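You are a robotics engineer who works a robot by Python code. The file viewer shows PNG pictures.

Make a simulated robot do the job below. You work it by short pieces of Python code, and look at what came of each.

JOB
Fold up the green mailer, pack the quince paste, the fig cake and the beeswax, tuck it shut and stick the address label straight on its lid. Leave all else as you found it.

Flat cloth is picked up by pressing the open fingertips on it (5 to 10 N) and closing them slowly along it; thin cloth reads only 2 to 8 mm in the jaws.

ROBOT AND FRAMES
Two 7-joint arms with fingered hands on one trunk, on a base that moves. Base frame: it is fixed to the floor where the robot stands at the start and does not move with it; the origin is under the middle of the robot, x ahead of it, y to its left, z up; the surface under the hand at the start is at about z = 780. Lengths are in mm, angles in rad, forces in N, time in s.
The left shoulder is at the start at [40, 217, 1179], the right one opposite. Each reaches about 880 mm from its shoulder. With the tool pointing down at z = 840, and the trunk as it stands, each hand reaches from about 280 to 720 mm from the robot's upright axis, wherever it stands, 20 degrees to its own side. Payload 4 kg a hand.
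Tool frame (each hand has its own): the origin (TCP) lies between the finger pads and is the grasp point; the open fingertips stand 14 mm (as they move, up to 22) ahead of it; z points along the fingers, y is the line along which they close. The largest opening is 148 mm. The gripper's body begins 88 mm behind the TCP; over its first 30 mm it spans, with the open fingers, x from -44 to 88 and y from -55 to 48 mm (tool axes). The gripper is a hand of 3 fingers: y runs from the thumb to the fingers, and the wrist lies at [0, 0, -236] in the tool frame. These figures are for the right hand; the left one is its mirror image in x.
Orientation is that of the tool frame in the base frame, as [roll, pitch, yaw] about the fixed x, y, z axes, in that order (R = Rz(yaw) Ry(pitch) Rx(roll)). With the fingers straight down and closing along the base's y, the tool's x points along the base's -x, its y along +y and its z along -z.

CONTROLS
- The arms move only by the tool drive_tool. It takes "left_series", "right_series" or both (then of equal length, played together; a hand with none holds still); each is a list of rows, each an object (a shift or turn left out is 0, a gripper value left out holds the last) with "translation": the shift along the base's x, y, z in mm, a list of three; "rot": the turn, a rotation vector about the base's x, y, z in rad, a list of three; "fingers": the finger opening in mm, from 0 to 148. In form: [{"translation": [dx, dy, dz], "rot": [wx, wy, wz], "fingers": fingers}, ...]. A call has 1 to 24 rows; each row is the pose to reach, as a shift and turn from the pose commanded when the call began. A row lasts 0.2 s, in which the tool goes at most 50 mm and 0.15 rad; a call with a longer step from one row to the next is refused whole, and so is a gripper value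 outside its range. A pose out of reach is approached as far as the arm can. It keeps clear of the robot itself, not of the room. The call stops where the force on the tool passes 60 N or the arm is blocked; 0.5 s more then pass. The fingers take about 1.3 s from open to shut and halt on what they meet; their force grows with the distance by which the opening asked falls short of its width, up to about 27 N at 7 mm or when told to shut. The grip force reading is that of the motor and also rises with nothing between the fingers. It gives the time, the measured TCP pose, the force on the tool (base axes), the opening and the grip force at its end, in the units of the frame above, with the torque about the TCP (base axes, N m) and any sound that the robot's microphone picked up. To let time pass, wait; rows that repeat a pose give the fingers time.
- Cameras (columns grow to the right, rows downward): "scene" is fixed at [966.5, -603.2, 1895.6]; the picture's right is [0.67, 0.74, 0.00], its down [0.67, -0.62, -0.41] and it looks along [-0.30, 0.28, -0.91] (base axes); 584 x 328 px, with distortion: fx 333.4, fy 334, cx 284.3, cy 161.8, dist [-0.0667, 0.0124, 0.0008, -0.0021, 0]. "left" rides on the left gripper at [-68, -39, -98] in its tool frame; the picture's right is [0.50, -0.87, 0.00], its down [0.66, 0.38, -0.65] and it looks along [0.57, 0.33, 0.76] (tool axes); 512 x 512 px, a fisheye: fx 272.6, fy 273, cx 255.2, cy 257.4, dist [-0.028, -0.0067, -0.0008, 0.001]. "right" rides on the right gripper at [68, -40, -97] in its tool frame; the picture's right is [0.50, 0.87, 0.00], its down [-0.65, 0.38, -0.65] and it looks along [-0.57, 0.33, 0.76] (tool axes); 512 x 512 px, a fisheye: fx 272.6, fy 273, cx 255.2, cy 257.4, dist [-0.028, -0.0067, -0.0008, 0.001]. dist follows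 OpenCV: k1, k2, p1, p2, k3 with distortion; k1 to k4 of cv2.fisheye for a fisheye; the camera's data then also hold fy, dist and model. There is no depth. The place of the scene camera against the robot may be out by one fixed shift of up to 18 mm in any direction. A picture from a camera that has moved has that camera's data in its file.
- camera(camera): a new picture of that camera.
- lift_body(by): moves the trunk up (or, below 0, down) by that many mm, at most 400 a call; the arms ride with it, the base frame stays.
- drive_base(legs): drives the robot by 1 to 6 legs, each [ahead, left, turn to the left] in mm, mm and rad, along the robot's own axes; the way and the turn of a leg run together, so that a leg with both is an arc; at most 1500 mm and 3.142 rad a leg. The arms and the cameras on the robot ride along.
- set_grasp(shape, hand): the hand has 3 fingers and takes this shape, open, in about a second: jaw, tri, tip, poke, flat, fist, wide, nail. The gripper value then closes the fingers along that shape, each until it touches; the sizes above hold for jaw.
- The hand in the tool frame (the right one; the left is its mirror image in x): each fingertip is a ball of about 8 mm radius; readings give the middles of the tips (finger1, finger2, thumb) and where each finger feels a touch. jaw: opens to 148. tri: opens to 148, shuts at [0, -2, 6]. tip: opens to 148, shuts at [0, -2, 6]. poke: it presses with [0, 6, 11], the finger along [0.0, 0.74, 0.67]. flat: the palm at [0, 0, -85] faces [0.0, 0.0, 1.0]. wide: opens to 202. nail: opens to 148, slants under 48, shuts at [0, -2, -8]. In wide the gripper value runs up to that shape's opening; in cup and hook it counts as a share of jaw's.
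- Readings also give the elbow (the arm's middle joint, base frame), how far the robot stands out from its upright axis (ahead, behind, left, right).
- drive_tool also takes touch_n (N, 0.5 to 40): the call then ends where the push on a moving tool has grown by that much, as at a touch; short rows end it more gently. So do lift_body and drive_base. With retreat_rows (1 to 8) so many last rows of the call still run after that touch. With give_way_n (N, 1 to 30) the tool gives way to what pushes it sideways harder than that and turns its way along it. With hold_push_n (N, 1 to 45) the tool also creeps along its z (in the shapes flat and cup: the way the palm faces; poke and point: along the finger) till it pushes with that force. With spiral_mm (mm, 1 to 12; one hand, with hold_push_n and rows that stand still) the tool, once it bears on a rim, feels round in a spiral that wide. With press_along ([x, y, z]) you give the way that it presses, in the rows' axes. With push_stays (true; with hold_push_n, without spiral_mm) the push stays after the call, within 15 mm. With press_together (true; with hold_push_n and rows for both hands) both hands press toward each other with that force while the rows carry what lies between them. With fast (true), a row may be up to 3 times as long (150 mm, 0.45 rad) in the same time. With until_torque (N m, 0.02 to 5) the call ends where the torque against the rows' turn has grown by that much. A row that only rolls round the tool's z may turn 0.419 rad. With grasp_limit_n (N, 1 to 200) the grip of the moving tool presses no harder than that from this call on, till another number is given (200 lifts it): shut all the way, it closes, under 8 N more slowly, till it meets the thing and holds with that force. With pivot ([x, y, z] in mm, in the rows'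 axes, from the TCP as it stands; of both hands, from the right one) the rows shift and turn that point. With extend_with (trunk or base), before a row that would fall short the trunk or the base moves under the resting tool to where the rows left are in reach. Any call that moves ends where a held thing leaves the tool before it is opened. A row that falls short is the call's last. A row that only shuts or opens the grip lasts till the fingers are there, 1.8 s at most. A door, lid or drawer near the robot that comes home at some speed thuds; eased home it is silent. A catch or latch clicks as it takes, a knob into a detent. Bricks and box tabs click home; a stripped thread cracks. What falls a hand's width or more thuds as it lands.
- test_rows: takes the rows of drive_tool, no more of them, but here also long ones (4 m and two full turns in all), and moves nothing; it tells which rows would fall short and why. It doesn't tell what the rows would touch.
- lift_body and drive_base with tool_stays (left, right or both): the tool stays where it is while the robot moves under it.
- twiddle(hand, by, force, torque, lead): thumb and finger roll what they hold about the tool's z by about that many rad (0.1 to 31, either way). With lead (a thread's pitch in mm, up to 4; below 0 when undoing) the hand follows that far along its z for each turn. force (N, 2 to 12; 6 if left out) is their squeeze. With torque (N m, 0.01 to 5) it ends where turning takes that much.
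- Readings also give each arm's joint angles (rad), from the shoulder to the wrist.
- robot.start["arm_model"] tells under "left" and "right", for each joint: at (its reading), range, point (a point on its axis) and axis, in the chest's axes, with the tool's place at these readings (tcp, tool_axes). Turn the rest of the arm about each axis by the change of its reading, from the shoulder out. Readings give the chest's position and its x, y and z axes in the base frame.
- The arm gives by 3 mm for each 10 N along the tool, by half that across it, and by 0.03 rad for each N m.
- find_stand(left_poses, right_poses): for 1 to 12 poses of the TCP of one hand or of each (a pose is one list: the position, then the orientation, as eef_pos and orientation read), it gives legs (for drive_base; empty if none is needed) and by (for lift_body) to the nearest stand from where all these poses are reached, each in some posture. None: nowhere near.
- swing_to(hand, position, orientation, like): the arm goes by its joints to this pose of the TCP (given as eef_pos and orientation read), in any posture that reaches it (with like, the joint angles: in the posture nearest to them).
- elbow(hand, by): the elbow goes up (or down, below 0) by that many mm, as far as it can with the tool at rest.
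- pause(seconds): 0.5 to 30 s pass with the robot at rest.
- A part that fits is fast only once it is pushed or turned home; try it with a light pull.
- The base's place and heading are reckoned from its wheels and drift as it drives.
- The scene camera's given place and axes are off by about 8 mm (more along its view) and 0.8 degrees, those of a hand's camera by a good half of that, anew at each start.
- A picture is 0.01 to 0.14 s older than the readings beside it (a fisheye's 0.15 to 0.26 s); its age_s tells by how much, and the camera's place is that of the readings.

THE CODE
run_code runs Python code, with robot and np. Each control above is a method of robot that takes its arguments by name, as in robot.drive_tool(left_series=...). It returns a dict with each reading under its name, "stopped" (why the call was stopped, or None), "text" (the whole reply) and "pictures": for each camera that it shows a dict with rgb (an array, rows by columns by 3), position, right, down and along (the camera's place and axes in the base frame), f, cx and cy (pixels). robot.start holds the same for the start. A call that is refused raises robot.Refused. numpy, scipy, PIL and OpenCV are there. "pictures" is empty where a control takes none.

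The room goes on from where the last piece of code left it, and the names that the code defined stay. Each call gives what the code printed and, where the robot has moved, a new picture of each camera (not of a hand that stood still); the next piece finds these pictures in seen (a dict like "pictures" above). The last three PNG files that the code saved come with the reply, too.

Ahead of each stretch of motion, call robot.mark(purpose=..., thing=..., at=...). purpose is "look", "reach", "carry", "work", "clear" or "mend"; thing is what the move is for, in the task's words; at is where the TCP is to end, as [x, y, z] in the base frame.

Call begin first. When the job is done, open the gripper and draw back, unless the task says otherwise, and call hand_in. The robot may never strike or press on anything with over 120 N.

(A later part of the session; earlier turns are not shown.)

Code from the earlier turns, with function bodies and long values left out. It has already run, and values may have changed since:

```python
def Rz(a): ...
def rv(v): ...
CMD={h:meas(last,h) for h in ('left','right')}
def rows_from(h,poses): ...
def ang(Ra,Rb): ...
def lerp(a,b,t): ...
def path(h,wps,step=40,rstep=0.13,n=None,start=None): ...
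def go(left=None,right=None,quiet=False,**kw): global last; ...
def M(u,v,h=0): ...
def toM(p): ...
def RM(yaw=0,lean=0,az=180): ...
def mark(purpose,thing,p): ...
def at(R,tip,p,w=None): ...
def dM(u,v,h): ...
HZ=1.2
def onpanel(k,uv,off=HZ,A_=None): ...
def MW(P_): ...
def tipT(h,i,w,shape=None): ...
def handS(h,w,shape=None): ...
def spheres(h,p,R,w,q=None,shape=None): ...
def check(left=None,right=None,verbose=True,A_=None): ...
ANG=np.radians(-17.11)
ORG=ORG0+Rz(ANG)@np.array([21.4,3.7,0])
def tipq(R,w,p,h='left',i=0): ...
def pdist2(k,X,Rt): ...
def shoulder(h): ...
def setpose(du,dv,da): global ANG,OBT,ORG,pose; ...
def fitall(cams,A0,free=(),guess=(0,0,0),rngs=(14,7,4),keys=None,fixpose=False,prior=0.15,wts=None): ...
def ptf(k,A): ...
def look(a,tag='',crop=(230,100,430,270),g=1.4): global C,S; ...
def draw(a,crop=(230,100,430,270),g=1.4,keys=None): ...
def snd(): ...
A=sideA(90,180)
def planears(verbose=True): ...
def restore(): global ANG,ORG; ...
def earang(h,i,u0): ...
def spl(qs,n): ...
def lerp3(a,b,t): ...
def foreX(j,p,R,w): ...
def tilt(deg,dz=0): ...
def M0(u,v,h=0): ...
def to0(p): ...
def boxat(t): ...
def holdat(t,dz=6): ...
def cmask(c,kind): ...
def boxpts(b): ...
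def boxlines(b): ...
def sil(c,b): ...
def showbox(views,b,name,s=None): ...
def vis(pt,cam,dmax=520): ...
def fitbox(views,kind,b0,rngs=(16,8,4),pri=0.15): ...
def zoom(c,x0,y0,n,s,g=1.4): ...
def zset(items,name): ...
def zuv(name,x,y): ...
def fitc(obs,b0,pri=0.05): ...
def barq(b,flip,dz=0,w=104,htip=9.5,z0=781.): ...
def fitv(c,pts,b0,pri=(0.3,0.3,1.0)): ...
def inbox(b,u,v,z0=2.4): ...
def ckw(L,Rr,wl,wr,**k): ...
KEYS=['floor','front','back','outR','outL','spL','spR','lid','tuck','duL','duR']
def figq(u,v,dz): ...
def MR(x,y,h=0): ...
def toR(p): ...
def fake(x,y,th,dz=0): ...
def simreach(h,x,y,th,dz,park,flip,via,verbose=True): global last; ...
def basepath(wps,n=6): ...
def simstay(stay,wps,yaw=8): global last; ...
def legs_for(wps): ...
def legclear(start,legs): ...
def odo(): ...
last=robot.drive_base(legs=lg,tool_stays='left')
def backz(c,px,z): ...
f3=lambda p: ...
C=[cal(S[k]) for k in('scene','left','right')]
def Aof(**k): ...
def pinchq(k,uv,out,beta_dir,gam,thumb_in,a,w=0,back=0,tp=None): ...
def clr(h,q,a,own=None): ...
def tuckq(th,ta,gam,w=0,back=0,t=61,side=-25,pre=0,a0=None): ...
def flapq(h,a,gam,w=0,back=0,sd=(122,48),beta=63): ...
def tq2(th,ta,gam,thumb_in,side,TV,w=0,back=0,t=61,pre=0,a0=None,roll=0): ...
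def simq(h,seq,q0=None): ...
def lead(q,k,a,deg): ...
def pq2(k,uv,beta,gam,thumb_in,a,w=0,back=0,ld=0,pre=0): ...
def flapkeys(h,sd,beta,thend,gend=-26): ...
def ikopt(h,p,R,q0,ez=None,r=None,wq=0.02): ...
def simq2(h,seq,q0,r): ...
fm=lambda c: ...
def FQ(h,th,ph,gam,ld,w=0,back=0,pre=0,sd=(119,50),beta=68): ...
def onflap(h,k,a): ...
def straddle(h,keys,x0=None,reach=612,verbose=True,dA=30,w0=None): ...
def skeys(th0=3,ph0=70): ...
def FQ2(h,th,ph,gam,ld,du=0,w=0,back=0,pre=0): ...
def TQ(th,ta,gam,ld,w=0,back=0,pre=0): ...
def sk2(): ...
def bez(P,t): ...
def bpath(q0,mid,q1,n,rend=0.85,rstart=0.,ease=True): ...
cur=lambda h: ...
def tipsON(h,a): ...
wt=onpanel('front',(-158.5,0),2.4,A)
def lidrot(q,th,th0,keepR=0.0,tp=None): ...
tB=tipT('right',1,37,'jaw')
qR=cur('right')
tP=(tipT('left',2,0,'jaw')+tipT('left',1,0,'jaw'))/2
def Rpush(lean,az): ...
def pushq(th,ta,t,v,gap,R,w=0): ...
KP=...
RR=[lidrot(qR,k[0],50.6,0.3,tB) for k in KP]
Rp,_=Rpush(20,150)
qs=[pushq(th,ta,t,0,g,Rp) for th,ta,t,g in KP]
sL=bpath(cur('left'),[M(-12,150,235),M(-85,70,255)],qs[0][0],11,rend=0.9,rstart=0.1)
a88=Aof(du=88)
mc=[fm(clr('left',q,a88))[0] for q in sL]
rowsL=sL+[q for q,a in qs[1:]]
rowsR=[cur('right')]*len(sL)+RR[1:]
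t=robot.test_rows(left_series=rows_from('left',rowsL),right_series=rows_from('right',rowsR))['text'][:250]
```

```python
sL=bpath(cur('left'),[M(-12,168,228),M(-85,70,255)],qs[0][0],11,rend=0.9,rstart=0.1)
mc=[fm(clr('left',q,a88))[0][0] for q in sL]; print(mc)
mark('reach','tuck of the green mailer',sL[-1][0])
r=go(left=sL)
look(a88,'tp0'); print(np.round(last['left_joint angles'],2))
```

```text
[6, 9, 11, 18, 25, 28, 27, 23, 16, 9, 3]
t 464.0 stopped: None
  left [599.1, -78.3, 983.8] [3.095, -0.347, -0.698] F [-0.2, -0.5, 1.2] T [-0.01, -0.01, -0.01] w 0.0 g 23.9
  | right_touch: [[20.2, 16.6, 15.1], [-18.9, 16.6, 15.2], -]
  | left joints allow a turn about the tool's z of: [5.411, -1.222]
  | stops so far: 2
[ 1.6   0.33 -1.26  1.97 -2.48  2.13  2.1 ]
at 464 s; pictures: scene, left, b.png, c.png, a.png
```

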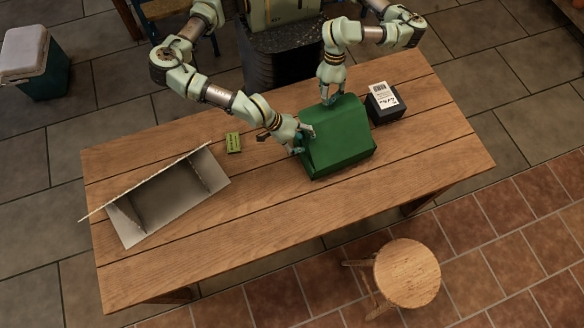

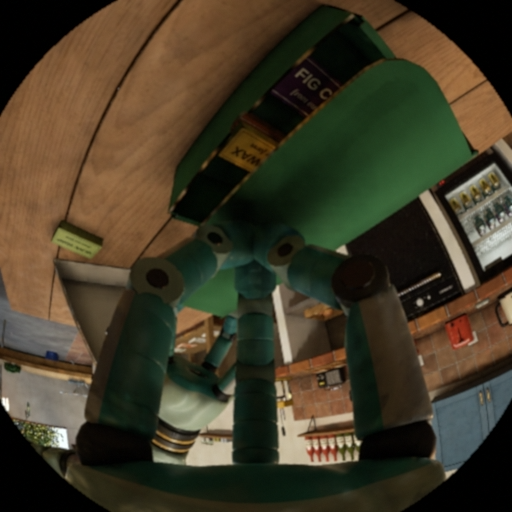

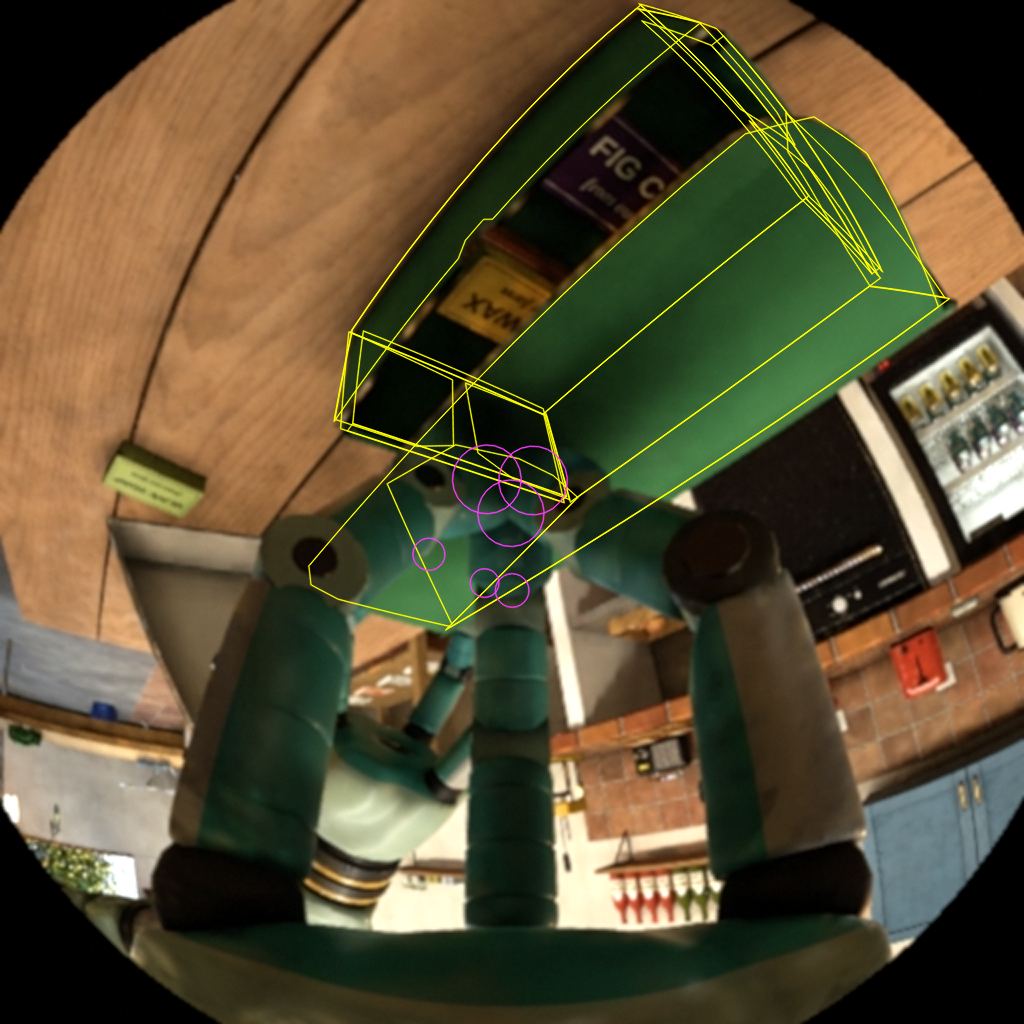

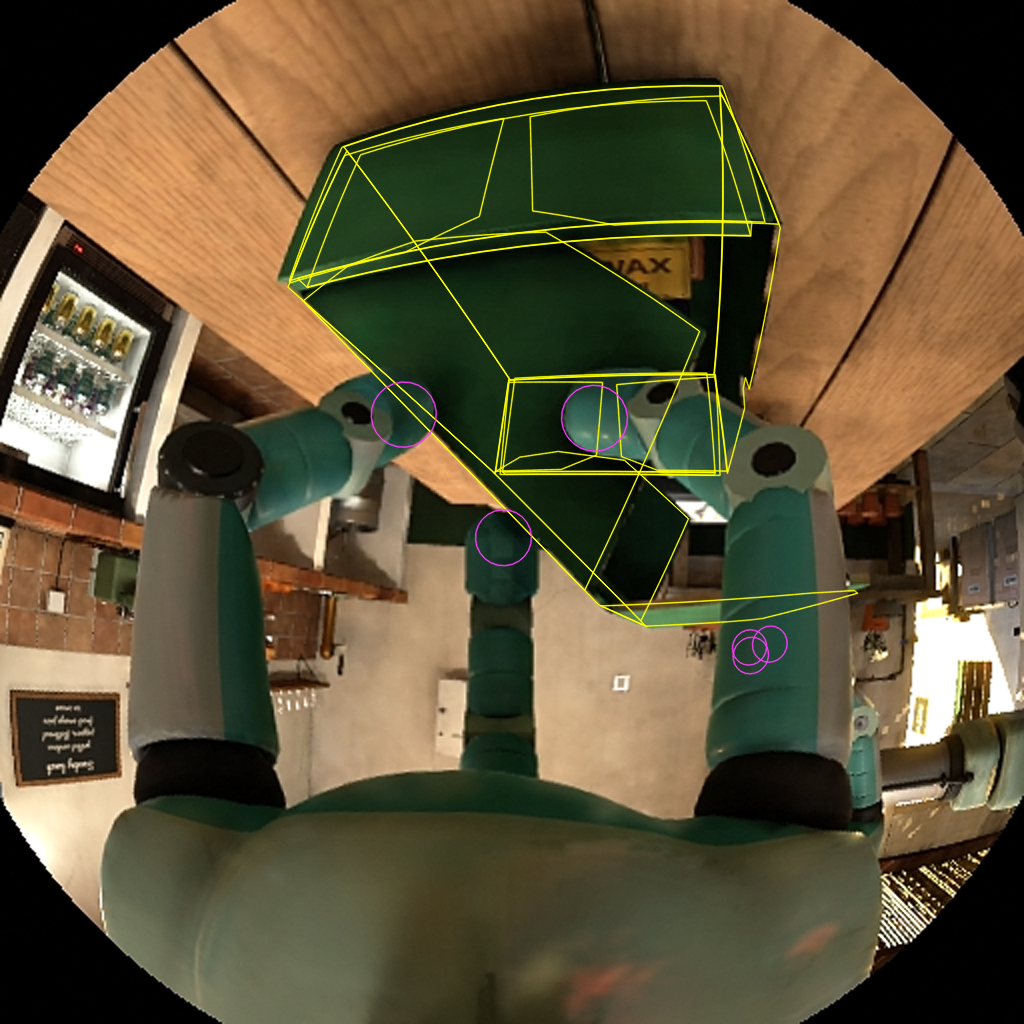

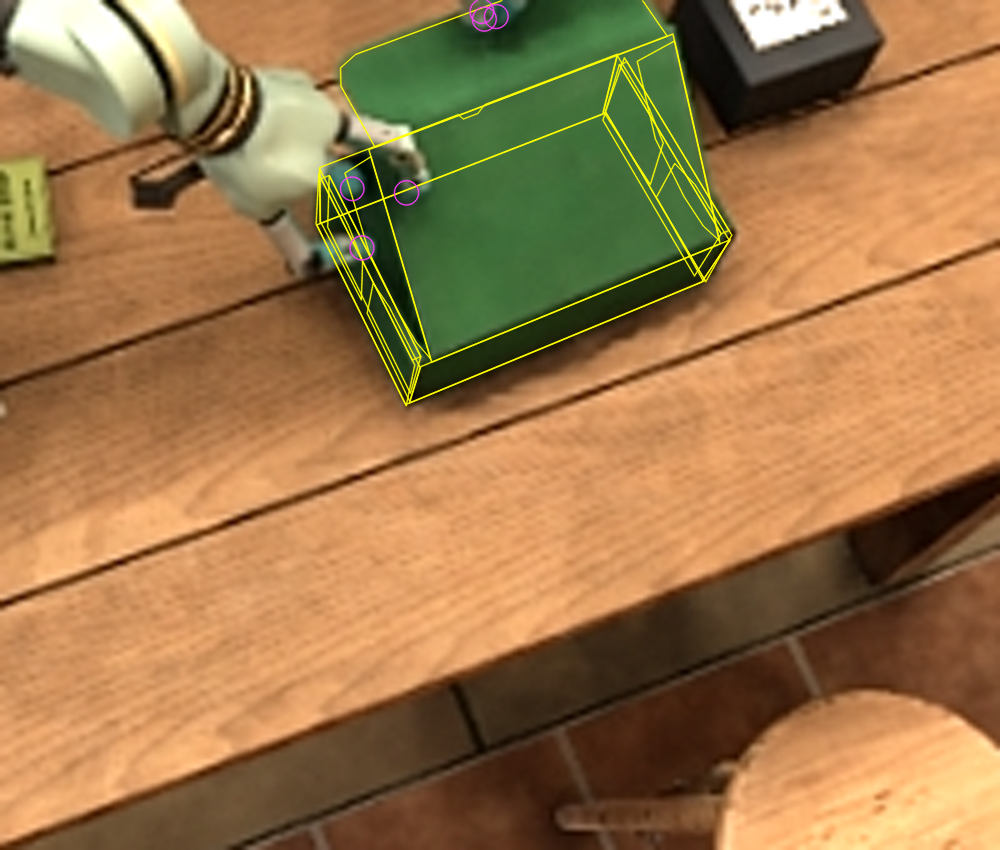

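```python
def dens(L,k=2):
    o=[]
    for a,b in zip(L,L[1:]):
        for i in range(1,k+1):
            p,R=lerp(a,b,i/k); o.append((p,R,b[2]))
    return o
QL=[q for q,a in qs]
mark('work','tuck of the green mailer',QL[4][0])
r=go(dens(QL[:5]),dens(RR[:5]))
a=Aof(lid=58.5,tuck=97,du=89); look(a,'tp4')
```

```text
t 467.0 stopped: None
  left [612.9, -81.4, 919.1] [3.095, -0.347, -0.698] F [-2.7, 0.4, 2.4] T [0.05, 0.03, -0.02] w 0.0 g 24.0
  right [628.8, -218.3, 925.3] [2.882, 0.631, -2.763] F [0.1, -0.6, -0.4] T [0.02, 0.01, 0.0] w 37.6 g 0.2
  | left joints allow a turn about the tool's z of: [5.585, -1.047]
  | right joints allow a turn about the tool's z of: [2.269, -4.189]
  | stops so far: 2
at 467 s; pictures: scene, right, left, b.png, c.png, a.png
```

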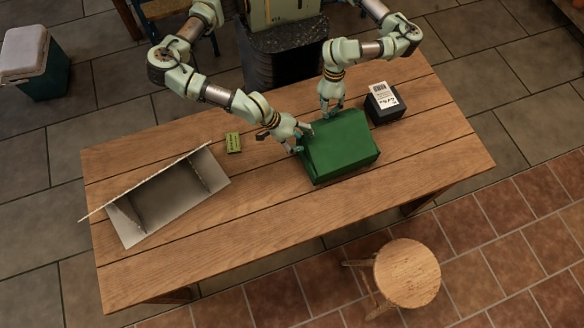

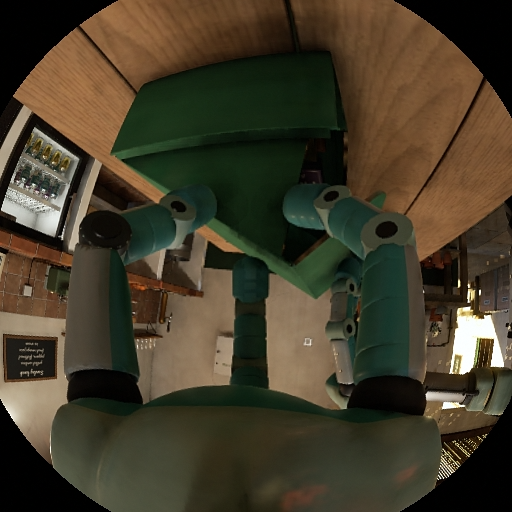

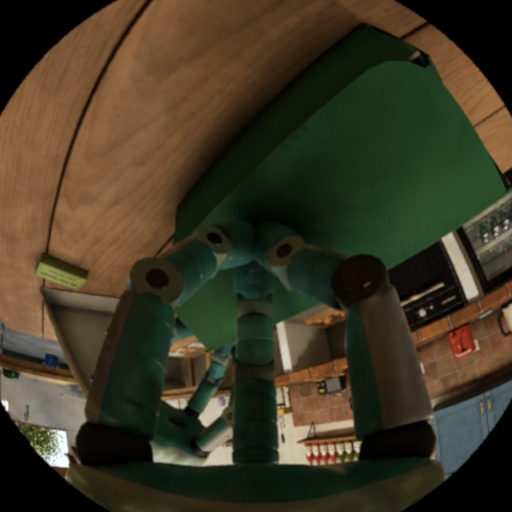

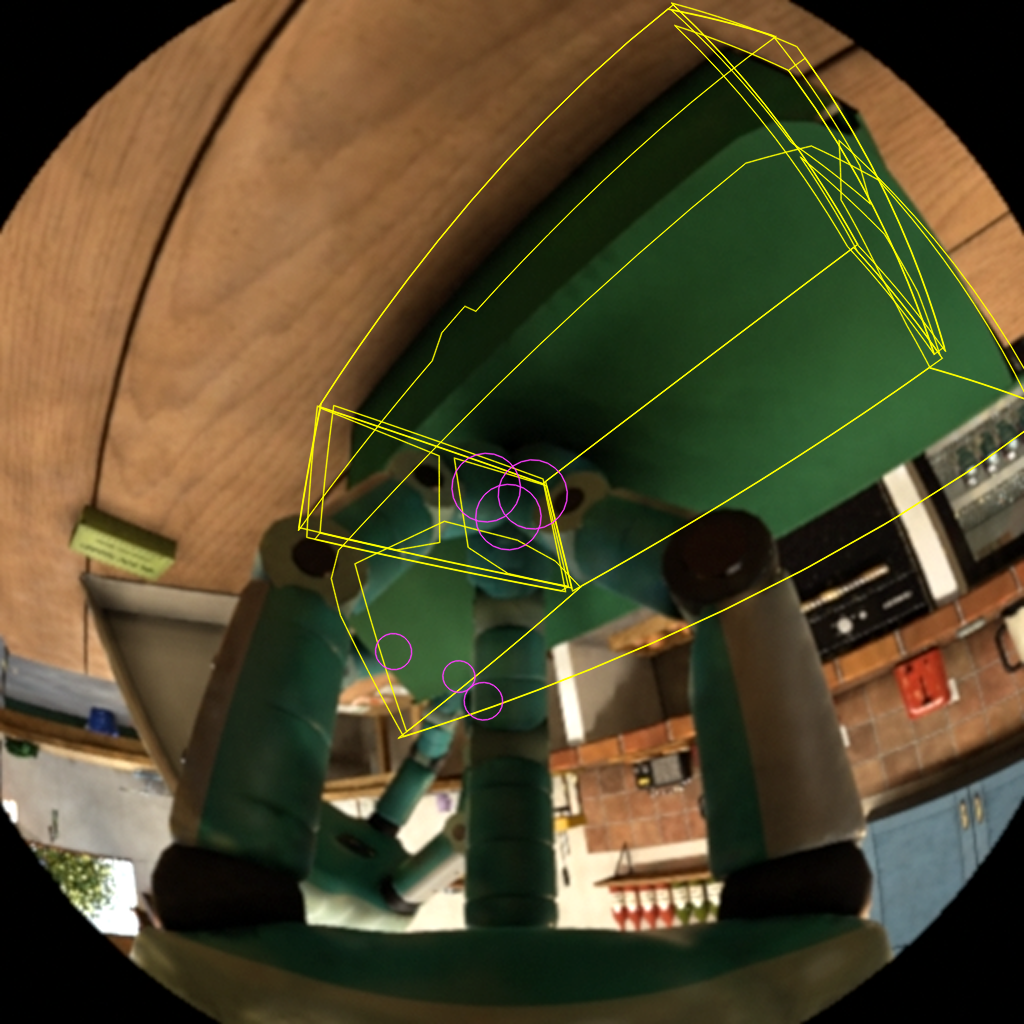

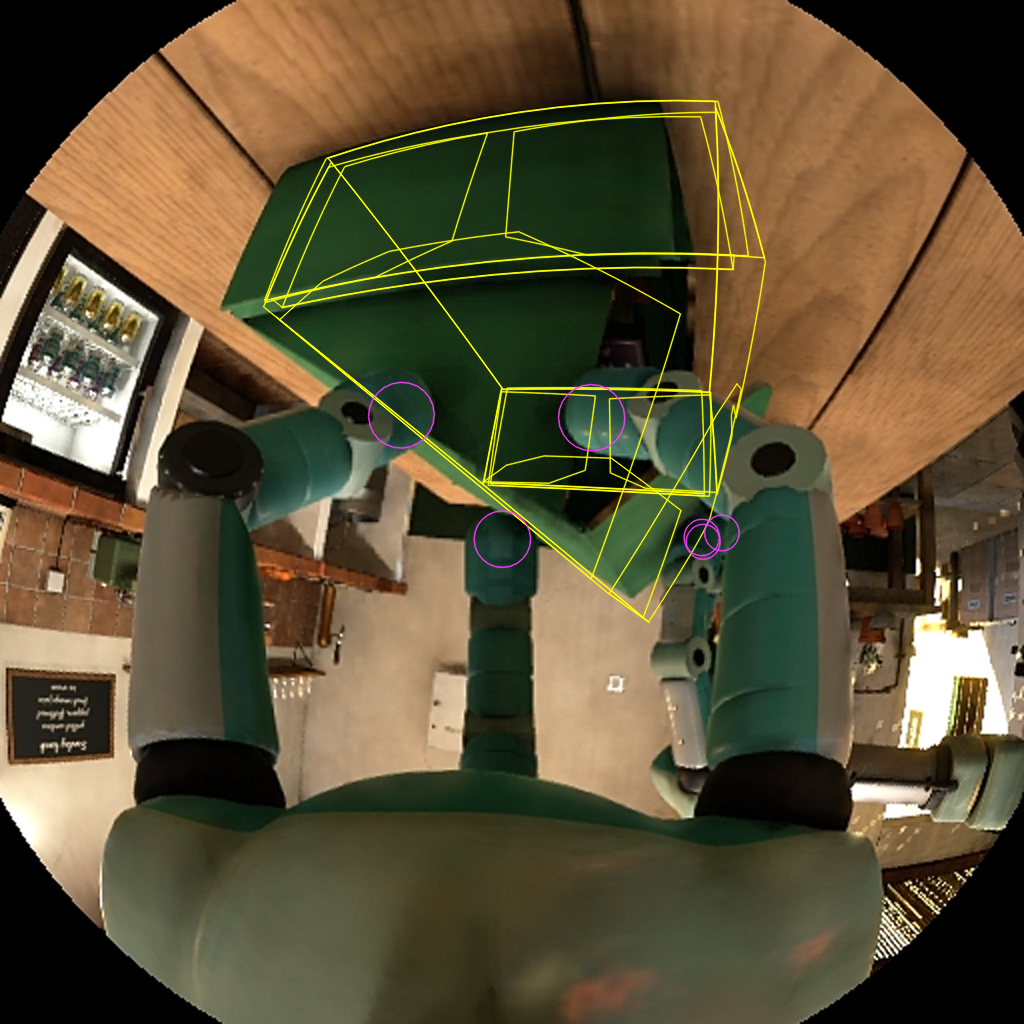

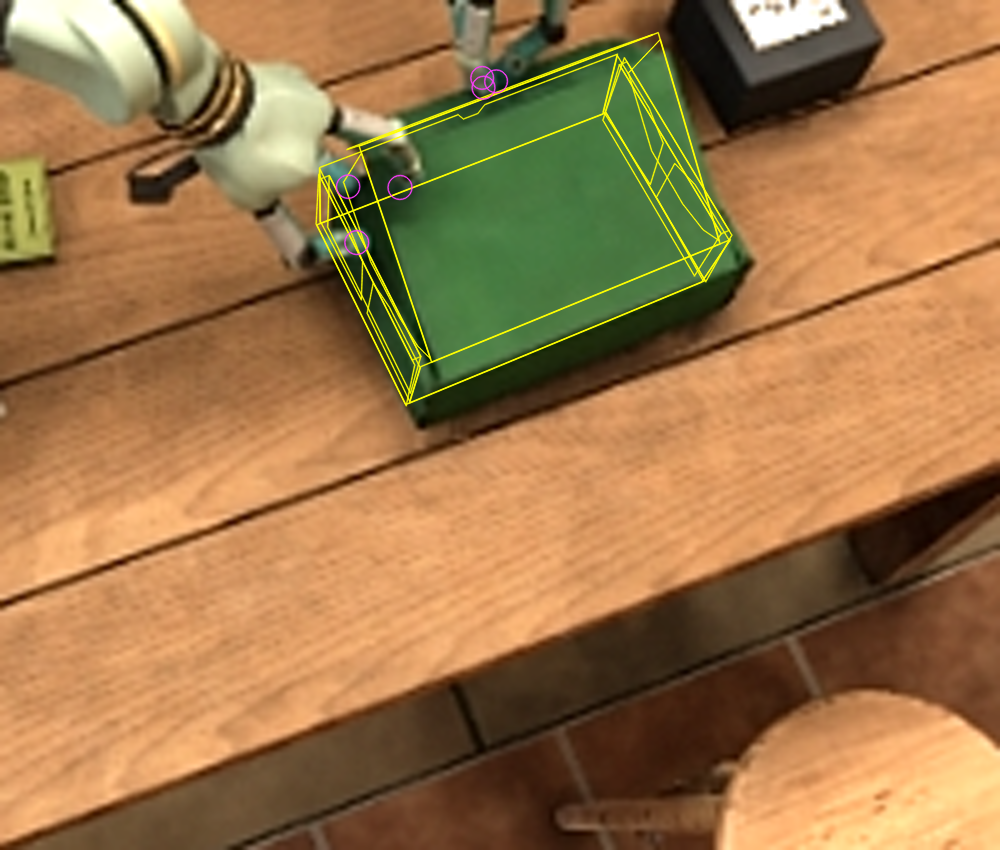

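```python
a=Aof(lid=63,tuck=73,du=88,back=86)
x=fitall(C,a,free=('lid','back','front','tuck'),keys=KEYS,guess=(21,0,-1),rngs=(12,8,5,3),prior=0.05)
setpose(*x[:3]); A.update(lid=x[3],back=x[4],front=x[5],tuck=x[6],duL=88,duR=88)
draw(A,(260,70,460,240)); c,T=onflap('left','tuck',A); print(T.round(1).tolist(), tipsON('right',A))
print(onpanel('tuck',(391,0),0,A).round(1),onpanel('front',(-158.5,0),2.4,A).round(1),toR(ORG),shoulder('right'),shoulder('left'))
```

```text
shift [22.11  2.56 -0.61] {'lid': 62.2, 'back': 88.7, 'front': 85.5, 'tuck': 72.8} med 0.78 {'s:floor': 53, 's:front': 8, 's:back': 44, 's:outR': 28, 's:outL': 21, 's:spL': 11, 's:spR': 1, 's:lid': 19, 's:tuck': 30, 's:duL': 17, 'l:floor': 15, 'l:front': 17, 'l:back': 1, 'l:outR': 5, 'l:outL': 10, 'l:spL': 4, 'l:tuck': 17, 'l:duL': 3, 'r:floor': 2, 'r:back': 23, 'r:outR': 27, 'r:outL': 2, 'r:spL': 2, 'r:spR': 1, 'r:tuck': 24, 'r:duL': 12, 'r:duR': 10}
[[369.8, -3.7, -12.4], [360.7, -7.6, -8.3], [361.7, 2.9, -9.2]] (array([ 307.8, -141.9,  -10. ]), array([ 297.5, -101.7,   -8.3]), [array([ -61. , -126.7,  129.1]), array([ -34.2, -101.7,  156. ])])
[-110.2    0.   106.9] [-85.    0.   79.6] [576.02  14.47   0.  ] [-562.04 -204.99  323.98] [-541.9   227.64  324.33]
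at 467 s; pictures: b.png, c.png, a.png
```

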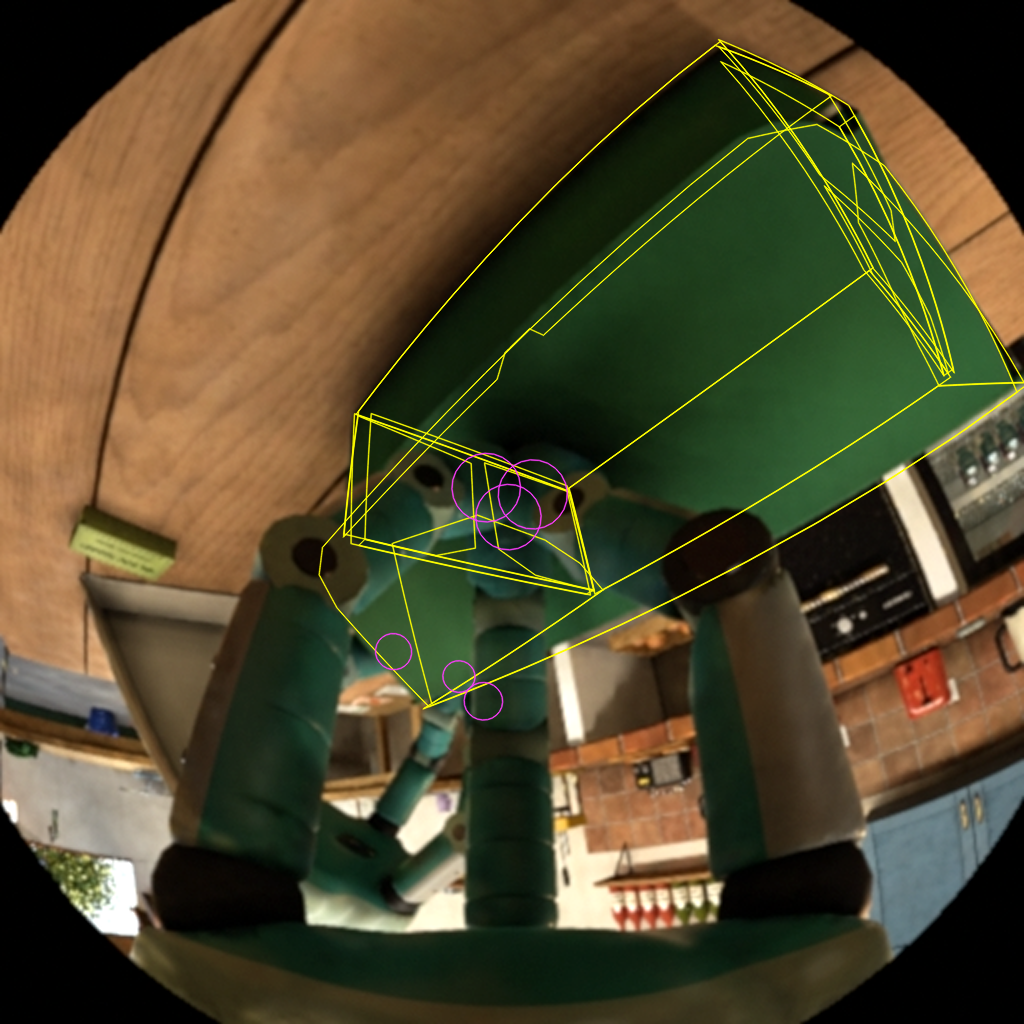

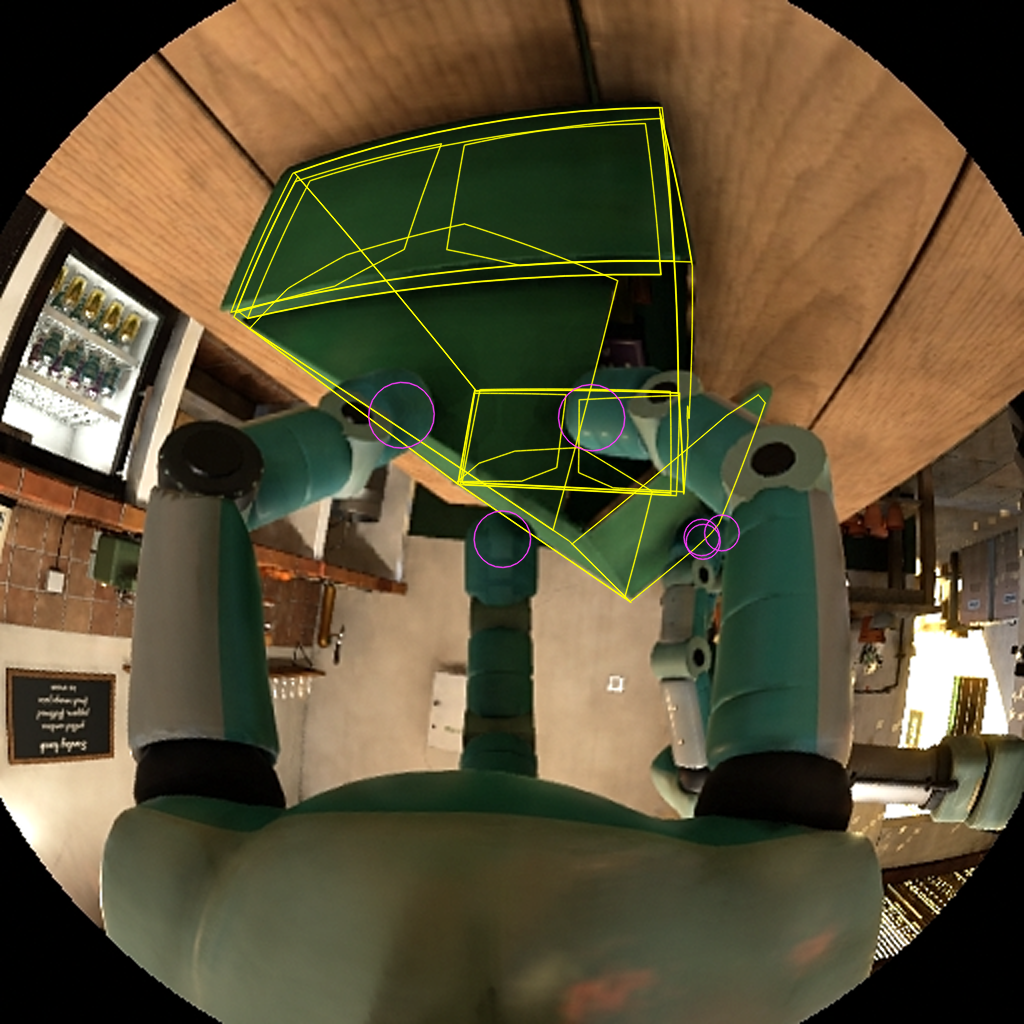

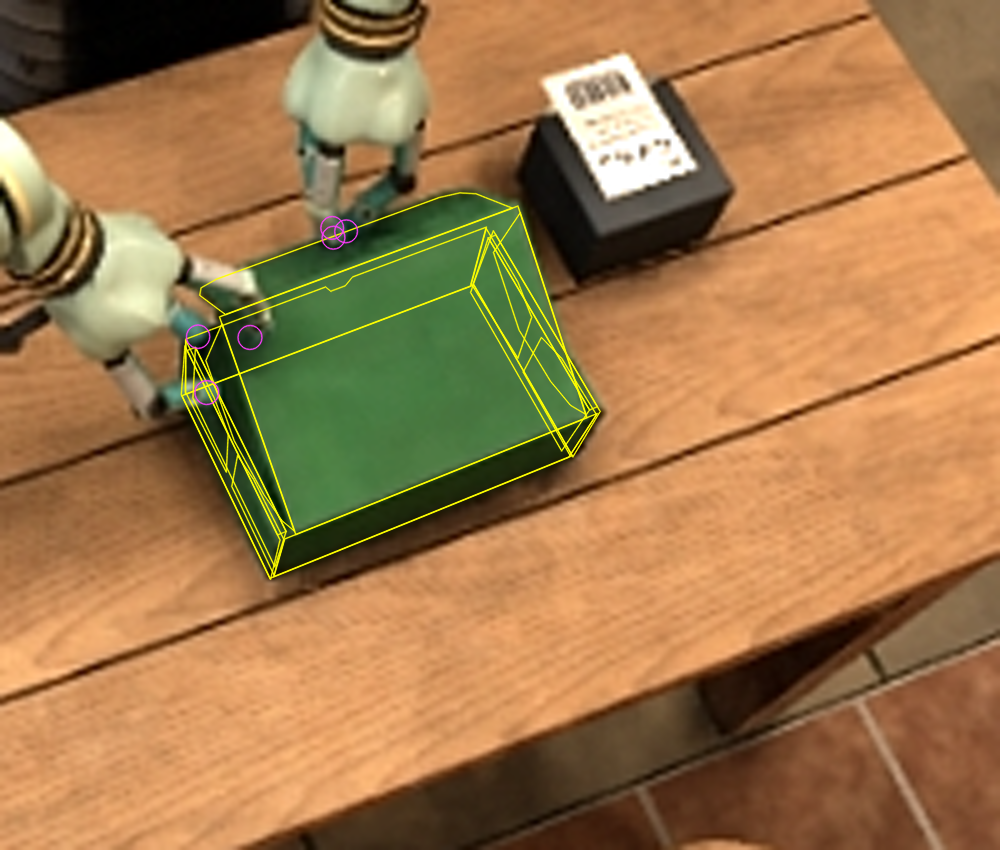

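```python
A['back']=88.3; A['lid']=62.6
def stopq(R,v,h,gap):
    q=(M(110,v,h),R,0)
    for _ in range(6):
        Sx=spheres('right',q[0],R,2.4,shape='jaw'); X=toM(Sx[:,:3]); d=min((pdist2(k,X,ptf(k,A))-Sx[:,3]).min() for k in('back','lid'))
        q=(q[0]+dM(gap-d,0,0),R,0)
    return q
for lean,az in((28,232),(30,240),(26,225),(33,235)):
    Rs=RM(84,lean,az); q=stopq(Rs,-18,68,0); Q,E,m=simq('right',path('right',[q]))
    print(lean,az,toM(q[0]).round(),np.linalg.norm(toM(q[0]-236*Rs[:,2])-shoulder('right')).round(),E.max().round(),Q[-1].round(2),fm(clr('right',q,A)))
Rs=RM(84,30,235); qS=stopq(Rs,-18,68,0); qS1=(qS[0]+dM(7,0,0),Rs,0)
sR=bpath(cur('right'),[M(-25,-160,205),M(135,-50,170)],qS1,12,rend=0.85,rstart=0.05)
print([fm(clr('right',q,A))[0] for q in sR],max(np.linalg.norm(a[0]-b[0]) for a,b in zip([cur('right')]+sR,sR)))
check(None,sR); print(robot.test_rows(right_series=rows_from('right',sR))['text'][:100])
```

```text
28 232 [126. -18.  68.] 629.0 0.0 [ 1.59  0.06 -1.93  0.65 -1.34  1.09  0.23] [(0, 'back', 'f0.0'), (0, 'lid', 'f0.0'), (37, 'duR', 'f0.0')]
30 240 [125. -18.  68.] 636.0 0.0 [ 1.56  0.04 -1.88  0.54 -1.28  1.16  0.09] [(0, 'back', 'f0.0'), (0, 'lid', 'f0.0'), (34, 'duR', 'f0.0')]
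26 225 [125. -18.  68.] 626.0 0.0 [ 1.62  0.05 -1.98  0.7  -1.38  1.07  0.32] [(0, 'back', 'f0.0'), (0, 'lid', 'f0.0'), (40, 'duR', 'f0.0')]
33 235 [128. -18.  68.] 624.0 0.0 [ 1.57  0.12 -1.87  0.71 -1.31  1.01  0.23] [(0, 'back', 'f0.0'), (0, 'lid', 'f0.0'), (31, 'duR', 'f0.0')]
[(8, 'duR', 'f0.2'), (10, 'duR', 'f0.2'), (18, 'duR', 'f0.2'), (28, 'duR', 'f0.2'), (36, 'lid', 'f0.2'), (39, 'lid', 'f0.2'), (39, 'lid', 'f0.2'), (35, 'back', 'f0.2'), (29, 'back', 'f0.1'), (21, 'back', 'f0.0'), (11, 'back', 'f0.0'), (7, 'back', 'f0.0')] 28.831024820274152
12 rows {'r -ik': (-0.2, 7), 'r board': (97, 0, 'fore'), 'r table': (52, 11, 'f0.2'), 'hands': (85, 0, 'f1.0', 'f1.1')}
  right [ 1.56  0.03 -1.89  0.54 -1.3   1.13  0.12] elbow [-196. -205.  311.]
every row is in reach
right fingertips at the last pose, as now bent (base frame): [[810.0, -185.0,
at 467 s; pictures: scene
```

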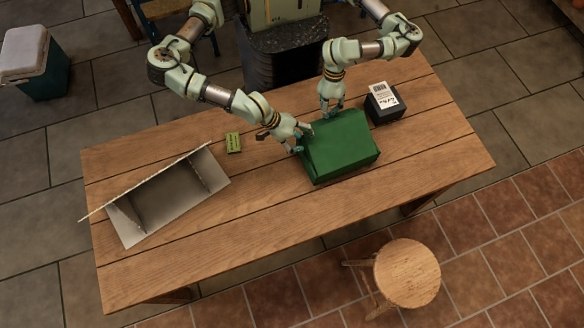

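```python
out=[]
for yaw in range(0,150,10):
  for lean,az in((20,225),(24,235),(28,245),(32,250),(22,210),(28,225)):
    for hh in(70,75):
        Rs=RM(yaw,lean,az); q=stopq(Rs,-18,hh,0); rc=np.linalg.norm(toM(q[0]-236*Rs[:,2])-shoulder('right'))
        Sx=spheres('right',q[0],Rs,2.4,shape='jaw'); X=toM(Sx[:,:3]); d=np.minimum(*[pdist2(k,X,ptf(k,A)) for k in('back','lid')])-Sx[:,3]; j=d.argmin()
        out.append((round(toM(q[0])[0]),round(rc),yaw,lean,az,hh,handS('right',3,'jaw')[1][j],X[j].round().tolist()))
for o in sorted([o for o in out if o[1]<=628])[:12]: print(o)
```

```text
(106, 623, 100, 24, 235, 75, 'f0.1', [91.0, -51.0, 88.0])
(106, 625, 100, 20, 225, 75, 'f1.1', [89.0, -6.0, 90.0])
(108, 628, 90, 20, 225, 75, 'f0.1', [92.0, -43.0, 86.0])
(109, 604, 100, 28, 225, 75, 'f0.1', [90.0, -56.0, 90.0])
(109, 612, 100, 22, 210, 75, 'f1.1', [91.0, -5.0, 88.0])
(109, 626, 110, 24, 235, 75, 'f1.1', [89.0, -10.0, 89.0])
(109, 627, 100, 24, 235, 70, 'f1.1', [92.0, -7.0, 86.0])
(110, 613, 90, 22, 210, 75, 'f0.1', [92.0, -42.0, 86.0])
(110, 628, 90, 24, 235, 75, 'f0.1', [92.0, -49.0, 88.0])
(112, 607, 110, 28, 225, 75, 'f1.1', [91.0, -9.0, 87.0])
(113, 616, 110, 22, 210, 75, 'f1.1', [92.0, -7.0, 86.0])
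(114, 609, 100, 28, 225, 70, 'f0.0', [90.0, -66.0, 92.0])
at 467 s; pictures: none, as the robot has not moved
```

```python
Rs=RM(100,24,235); qS=stopq(Rs,-12,74,0); qS1=(qS[0]+dM(7,0,0),Rs,0)
sR=bpath(cur('right'),[M(-25,-160,205),M(120,-45,165)],qS1,12,rend=0.85,rstart=0.05)
print([fm(clr('right',q,A))[0][0] for q in sR],max(ang(a[1],b[1]) for a,b in zip(sR,sR[1:])))
check(None,sR); t=robot.test_rows(right_series=rows_from('right',sR))['text'][:60]; print(t)
if t.startswith('every'):
    mark('reach','back wall of the green mailer',qS[0])
    r=go(right=sR)
    r=go(right=[(qS[0]+dM(du,0,0),Rs,0) for du in(4,1.5,-0.5,-2,-3.5)],touch_n=1.2)
    print(toM(qS[0]).round(1),toM(r['right_eef_pos']).round(1))
    look(A,'stop')
```

```text
[8, 10, 16, 25, 31, 34, 33, 28, 22, 18, 11, 5] 0.10447579669110792
12 rows {'r -ik': (-0.2, 11), 'r board': (97, 0, 'fore'), 'r table': (58, 11, 'f0.2'), 'hands': (84, 0, 'f1.0', 'f1.1')}
  right [ 1.61  0.02 -1.95  0.61 -1.35  1.2  -0.07] elbow [-196. -200.  329.]
every row is in reach
right fingertips at the last pose, as 
t 470.5 stopped: None
  right [809.6, -161.0, 855.9] [-2.84, 0.293, -1.685] F [0.3, 0.5, 1.0] T [-0.03, 0.01, -0.01] w 0.2 g 19.9
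  | right joints allow a turn about the tool's z of: [3.142, -2.967]
  | stops so far: 2
t 472.0 stopped: stopped in row 5 (right hand): the force on the tool changed by as much as was asked; the commanded pose now lies on the row's line, as far along as the tool got
  right [803.1, -157.9, 856.8] [-2.842, 0.294, -1.687] F [0.5, -0.3, 2.0] T [0.07, -0.02, -0.01] w 0.2 g 20.2
  | right_touch: [-, [-19.1, 19.0, -3.8], -]
  | right joints allow a turn about the tool's z of: [2.967, -2.967]
  | stops so far: 2
  | stopped in row 5 (right hand): the force on the tool changed by as much as was asked; the commanded pose now lies on the row's line, as far along as the tool got
[106.4 -12.   74. ] [105.5 -11.7  75.8]
at 472 s; pictures: scene, right, b.png, c.png, a.png
```

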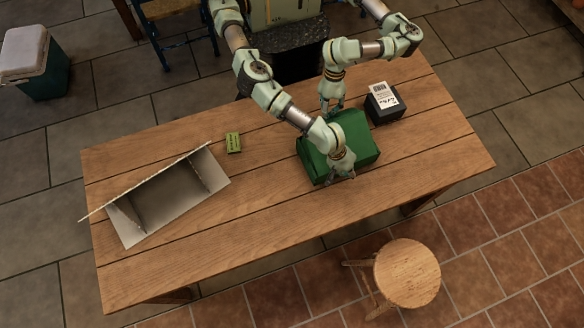

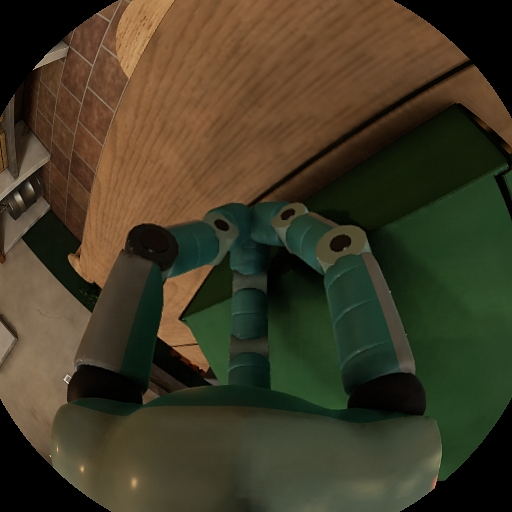

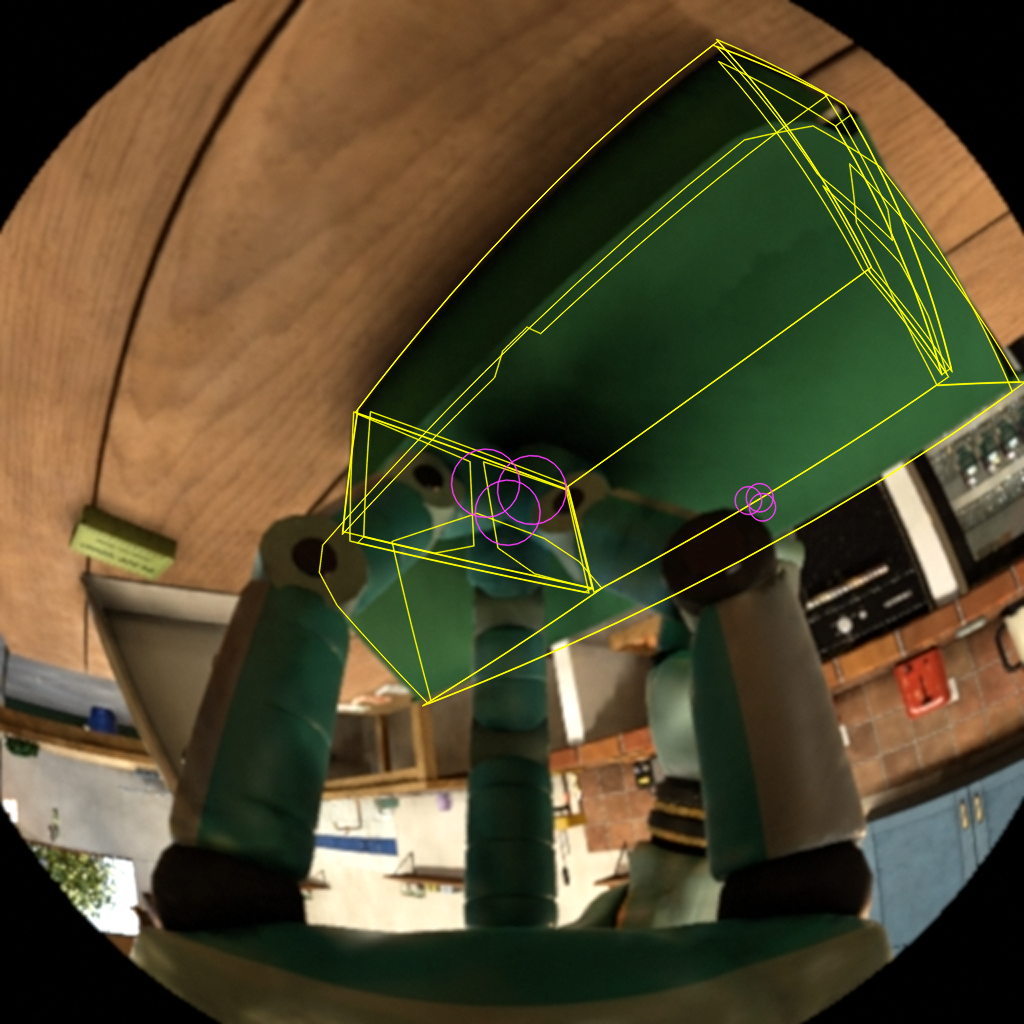

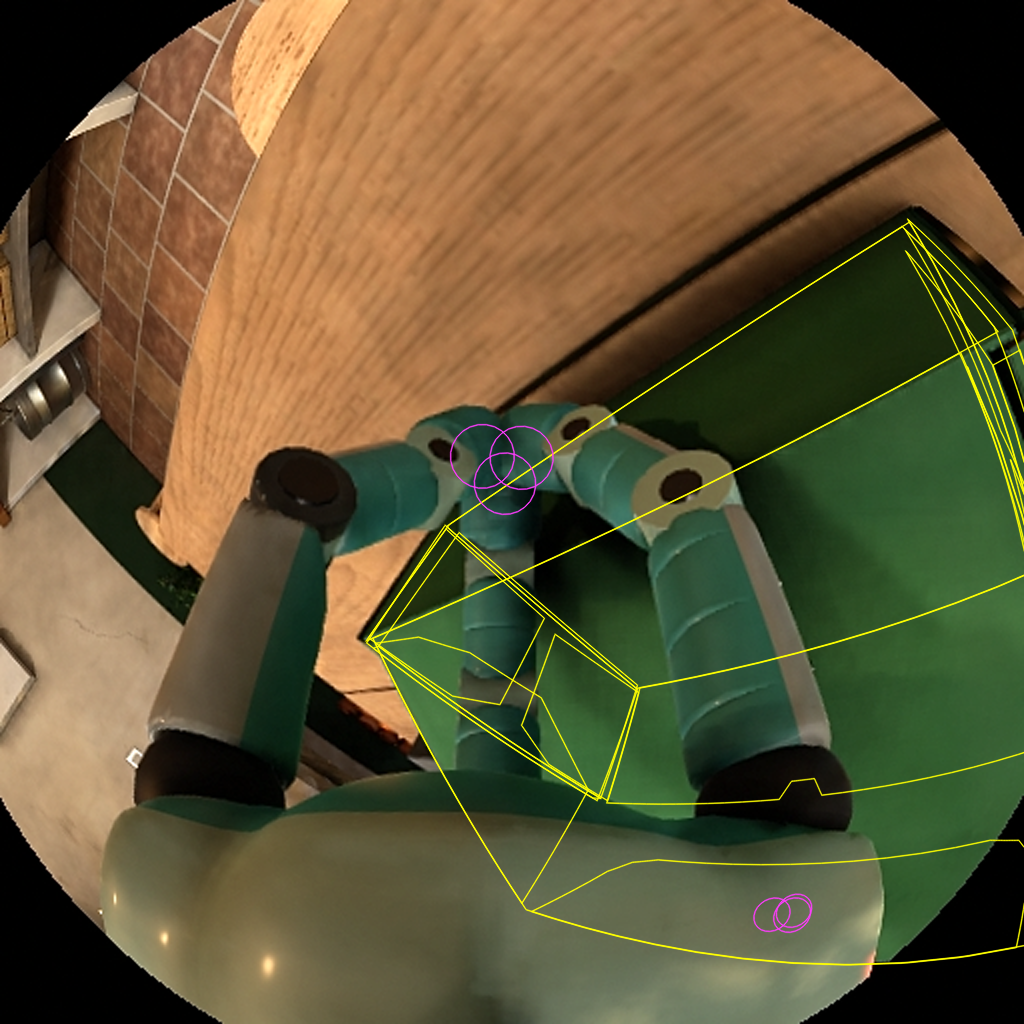

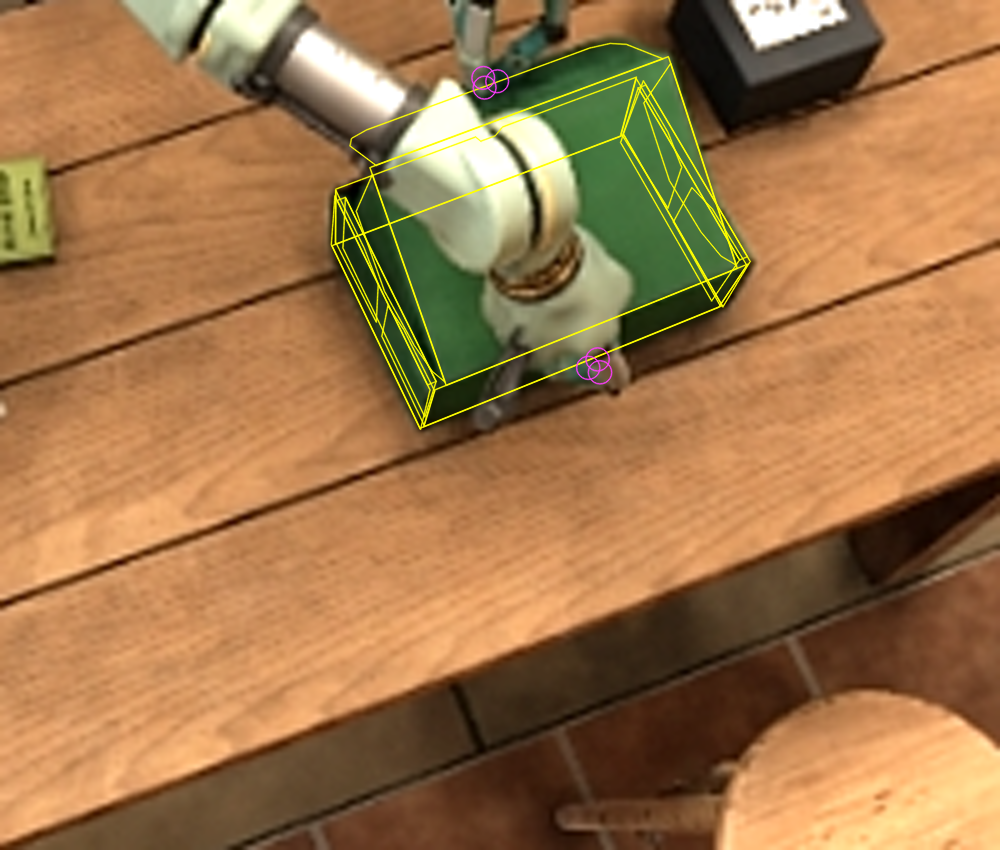

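```python
R_,t_=ptf('tuck',A); print(((toM(CMD['left'][0]+CMD['left'][1]@tP)-t_)@R_).round(1))
KP=[(62,81,44,-2),(61.3,89,43,-3.5),(61,96,42,-4.5),(61.5,103,41,-5)]
qs=[pushq(th,ta,t,-2,g,Rp) for th,ta,t,g in KP]; QL=[q for q,a in qs]
print(toM(CMD['left'][0]).round(1),[toM(q[0]).round(1).tolist() for q in QL],fm(clr('left',*qs[-1],'tuck')))
mark('work','tuck of the green mailer',QL[-1][0])
r=go(left=dens([cur('left')]+QL)[0:])
print(r['right_wrist_force'])
a=Aof(lid=61.5,tuck=101); look(a,'tp5')
```

```text
[363.3  -3.6  -6.5]
[-98.9  -3.1 135.6] [[-92.4, -1.6, 133.6], [-85.6, -1.6, 131.4], [-79.8, -1.6, 129.6], [-74.8, -1.6, 126.7]] [(1, 'lid', 'f1.1'), (3, 'tuck', 'f1.1'), (31, 'front', 'f0.2')]
t 474.0 stopped: None
  left [633.2, -86.2, 912.1] [3.095, -0.347, -0.705] F [-7.3, 2.9, 3.6] T [-0.09, -0.07, -0.1] w 0.0 g 23.8
  | left_touch: [-, [26.5, 9.4, -3.6], -]
  | right_touch: [-, [-17.9, 18.0, -4.1], -]
  | left joints allow a turn about the tool's z of: [5.585, -1.222]
  | stops so far: 2
[3.6, -1.6, 2.0]
at 474 s; pictures: scene, left, b.png, c.png, a.png
```

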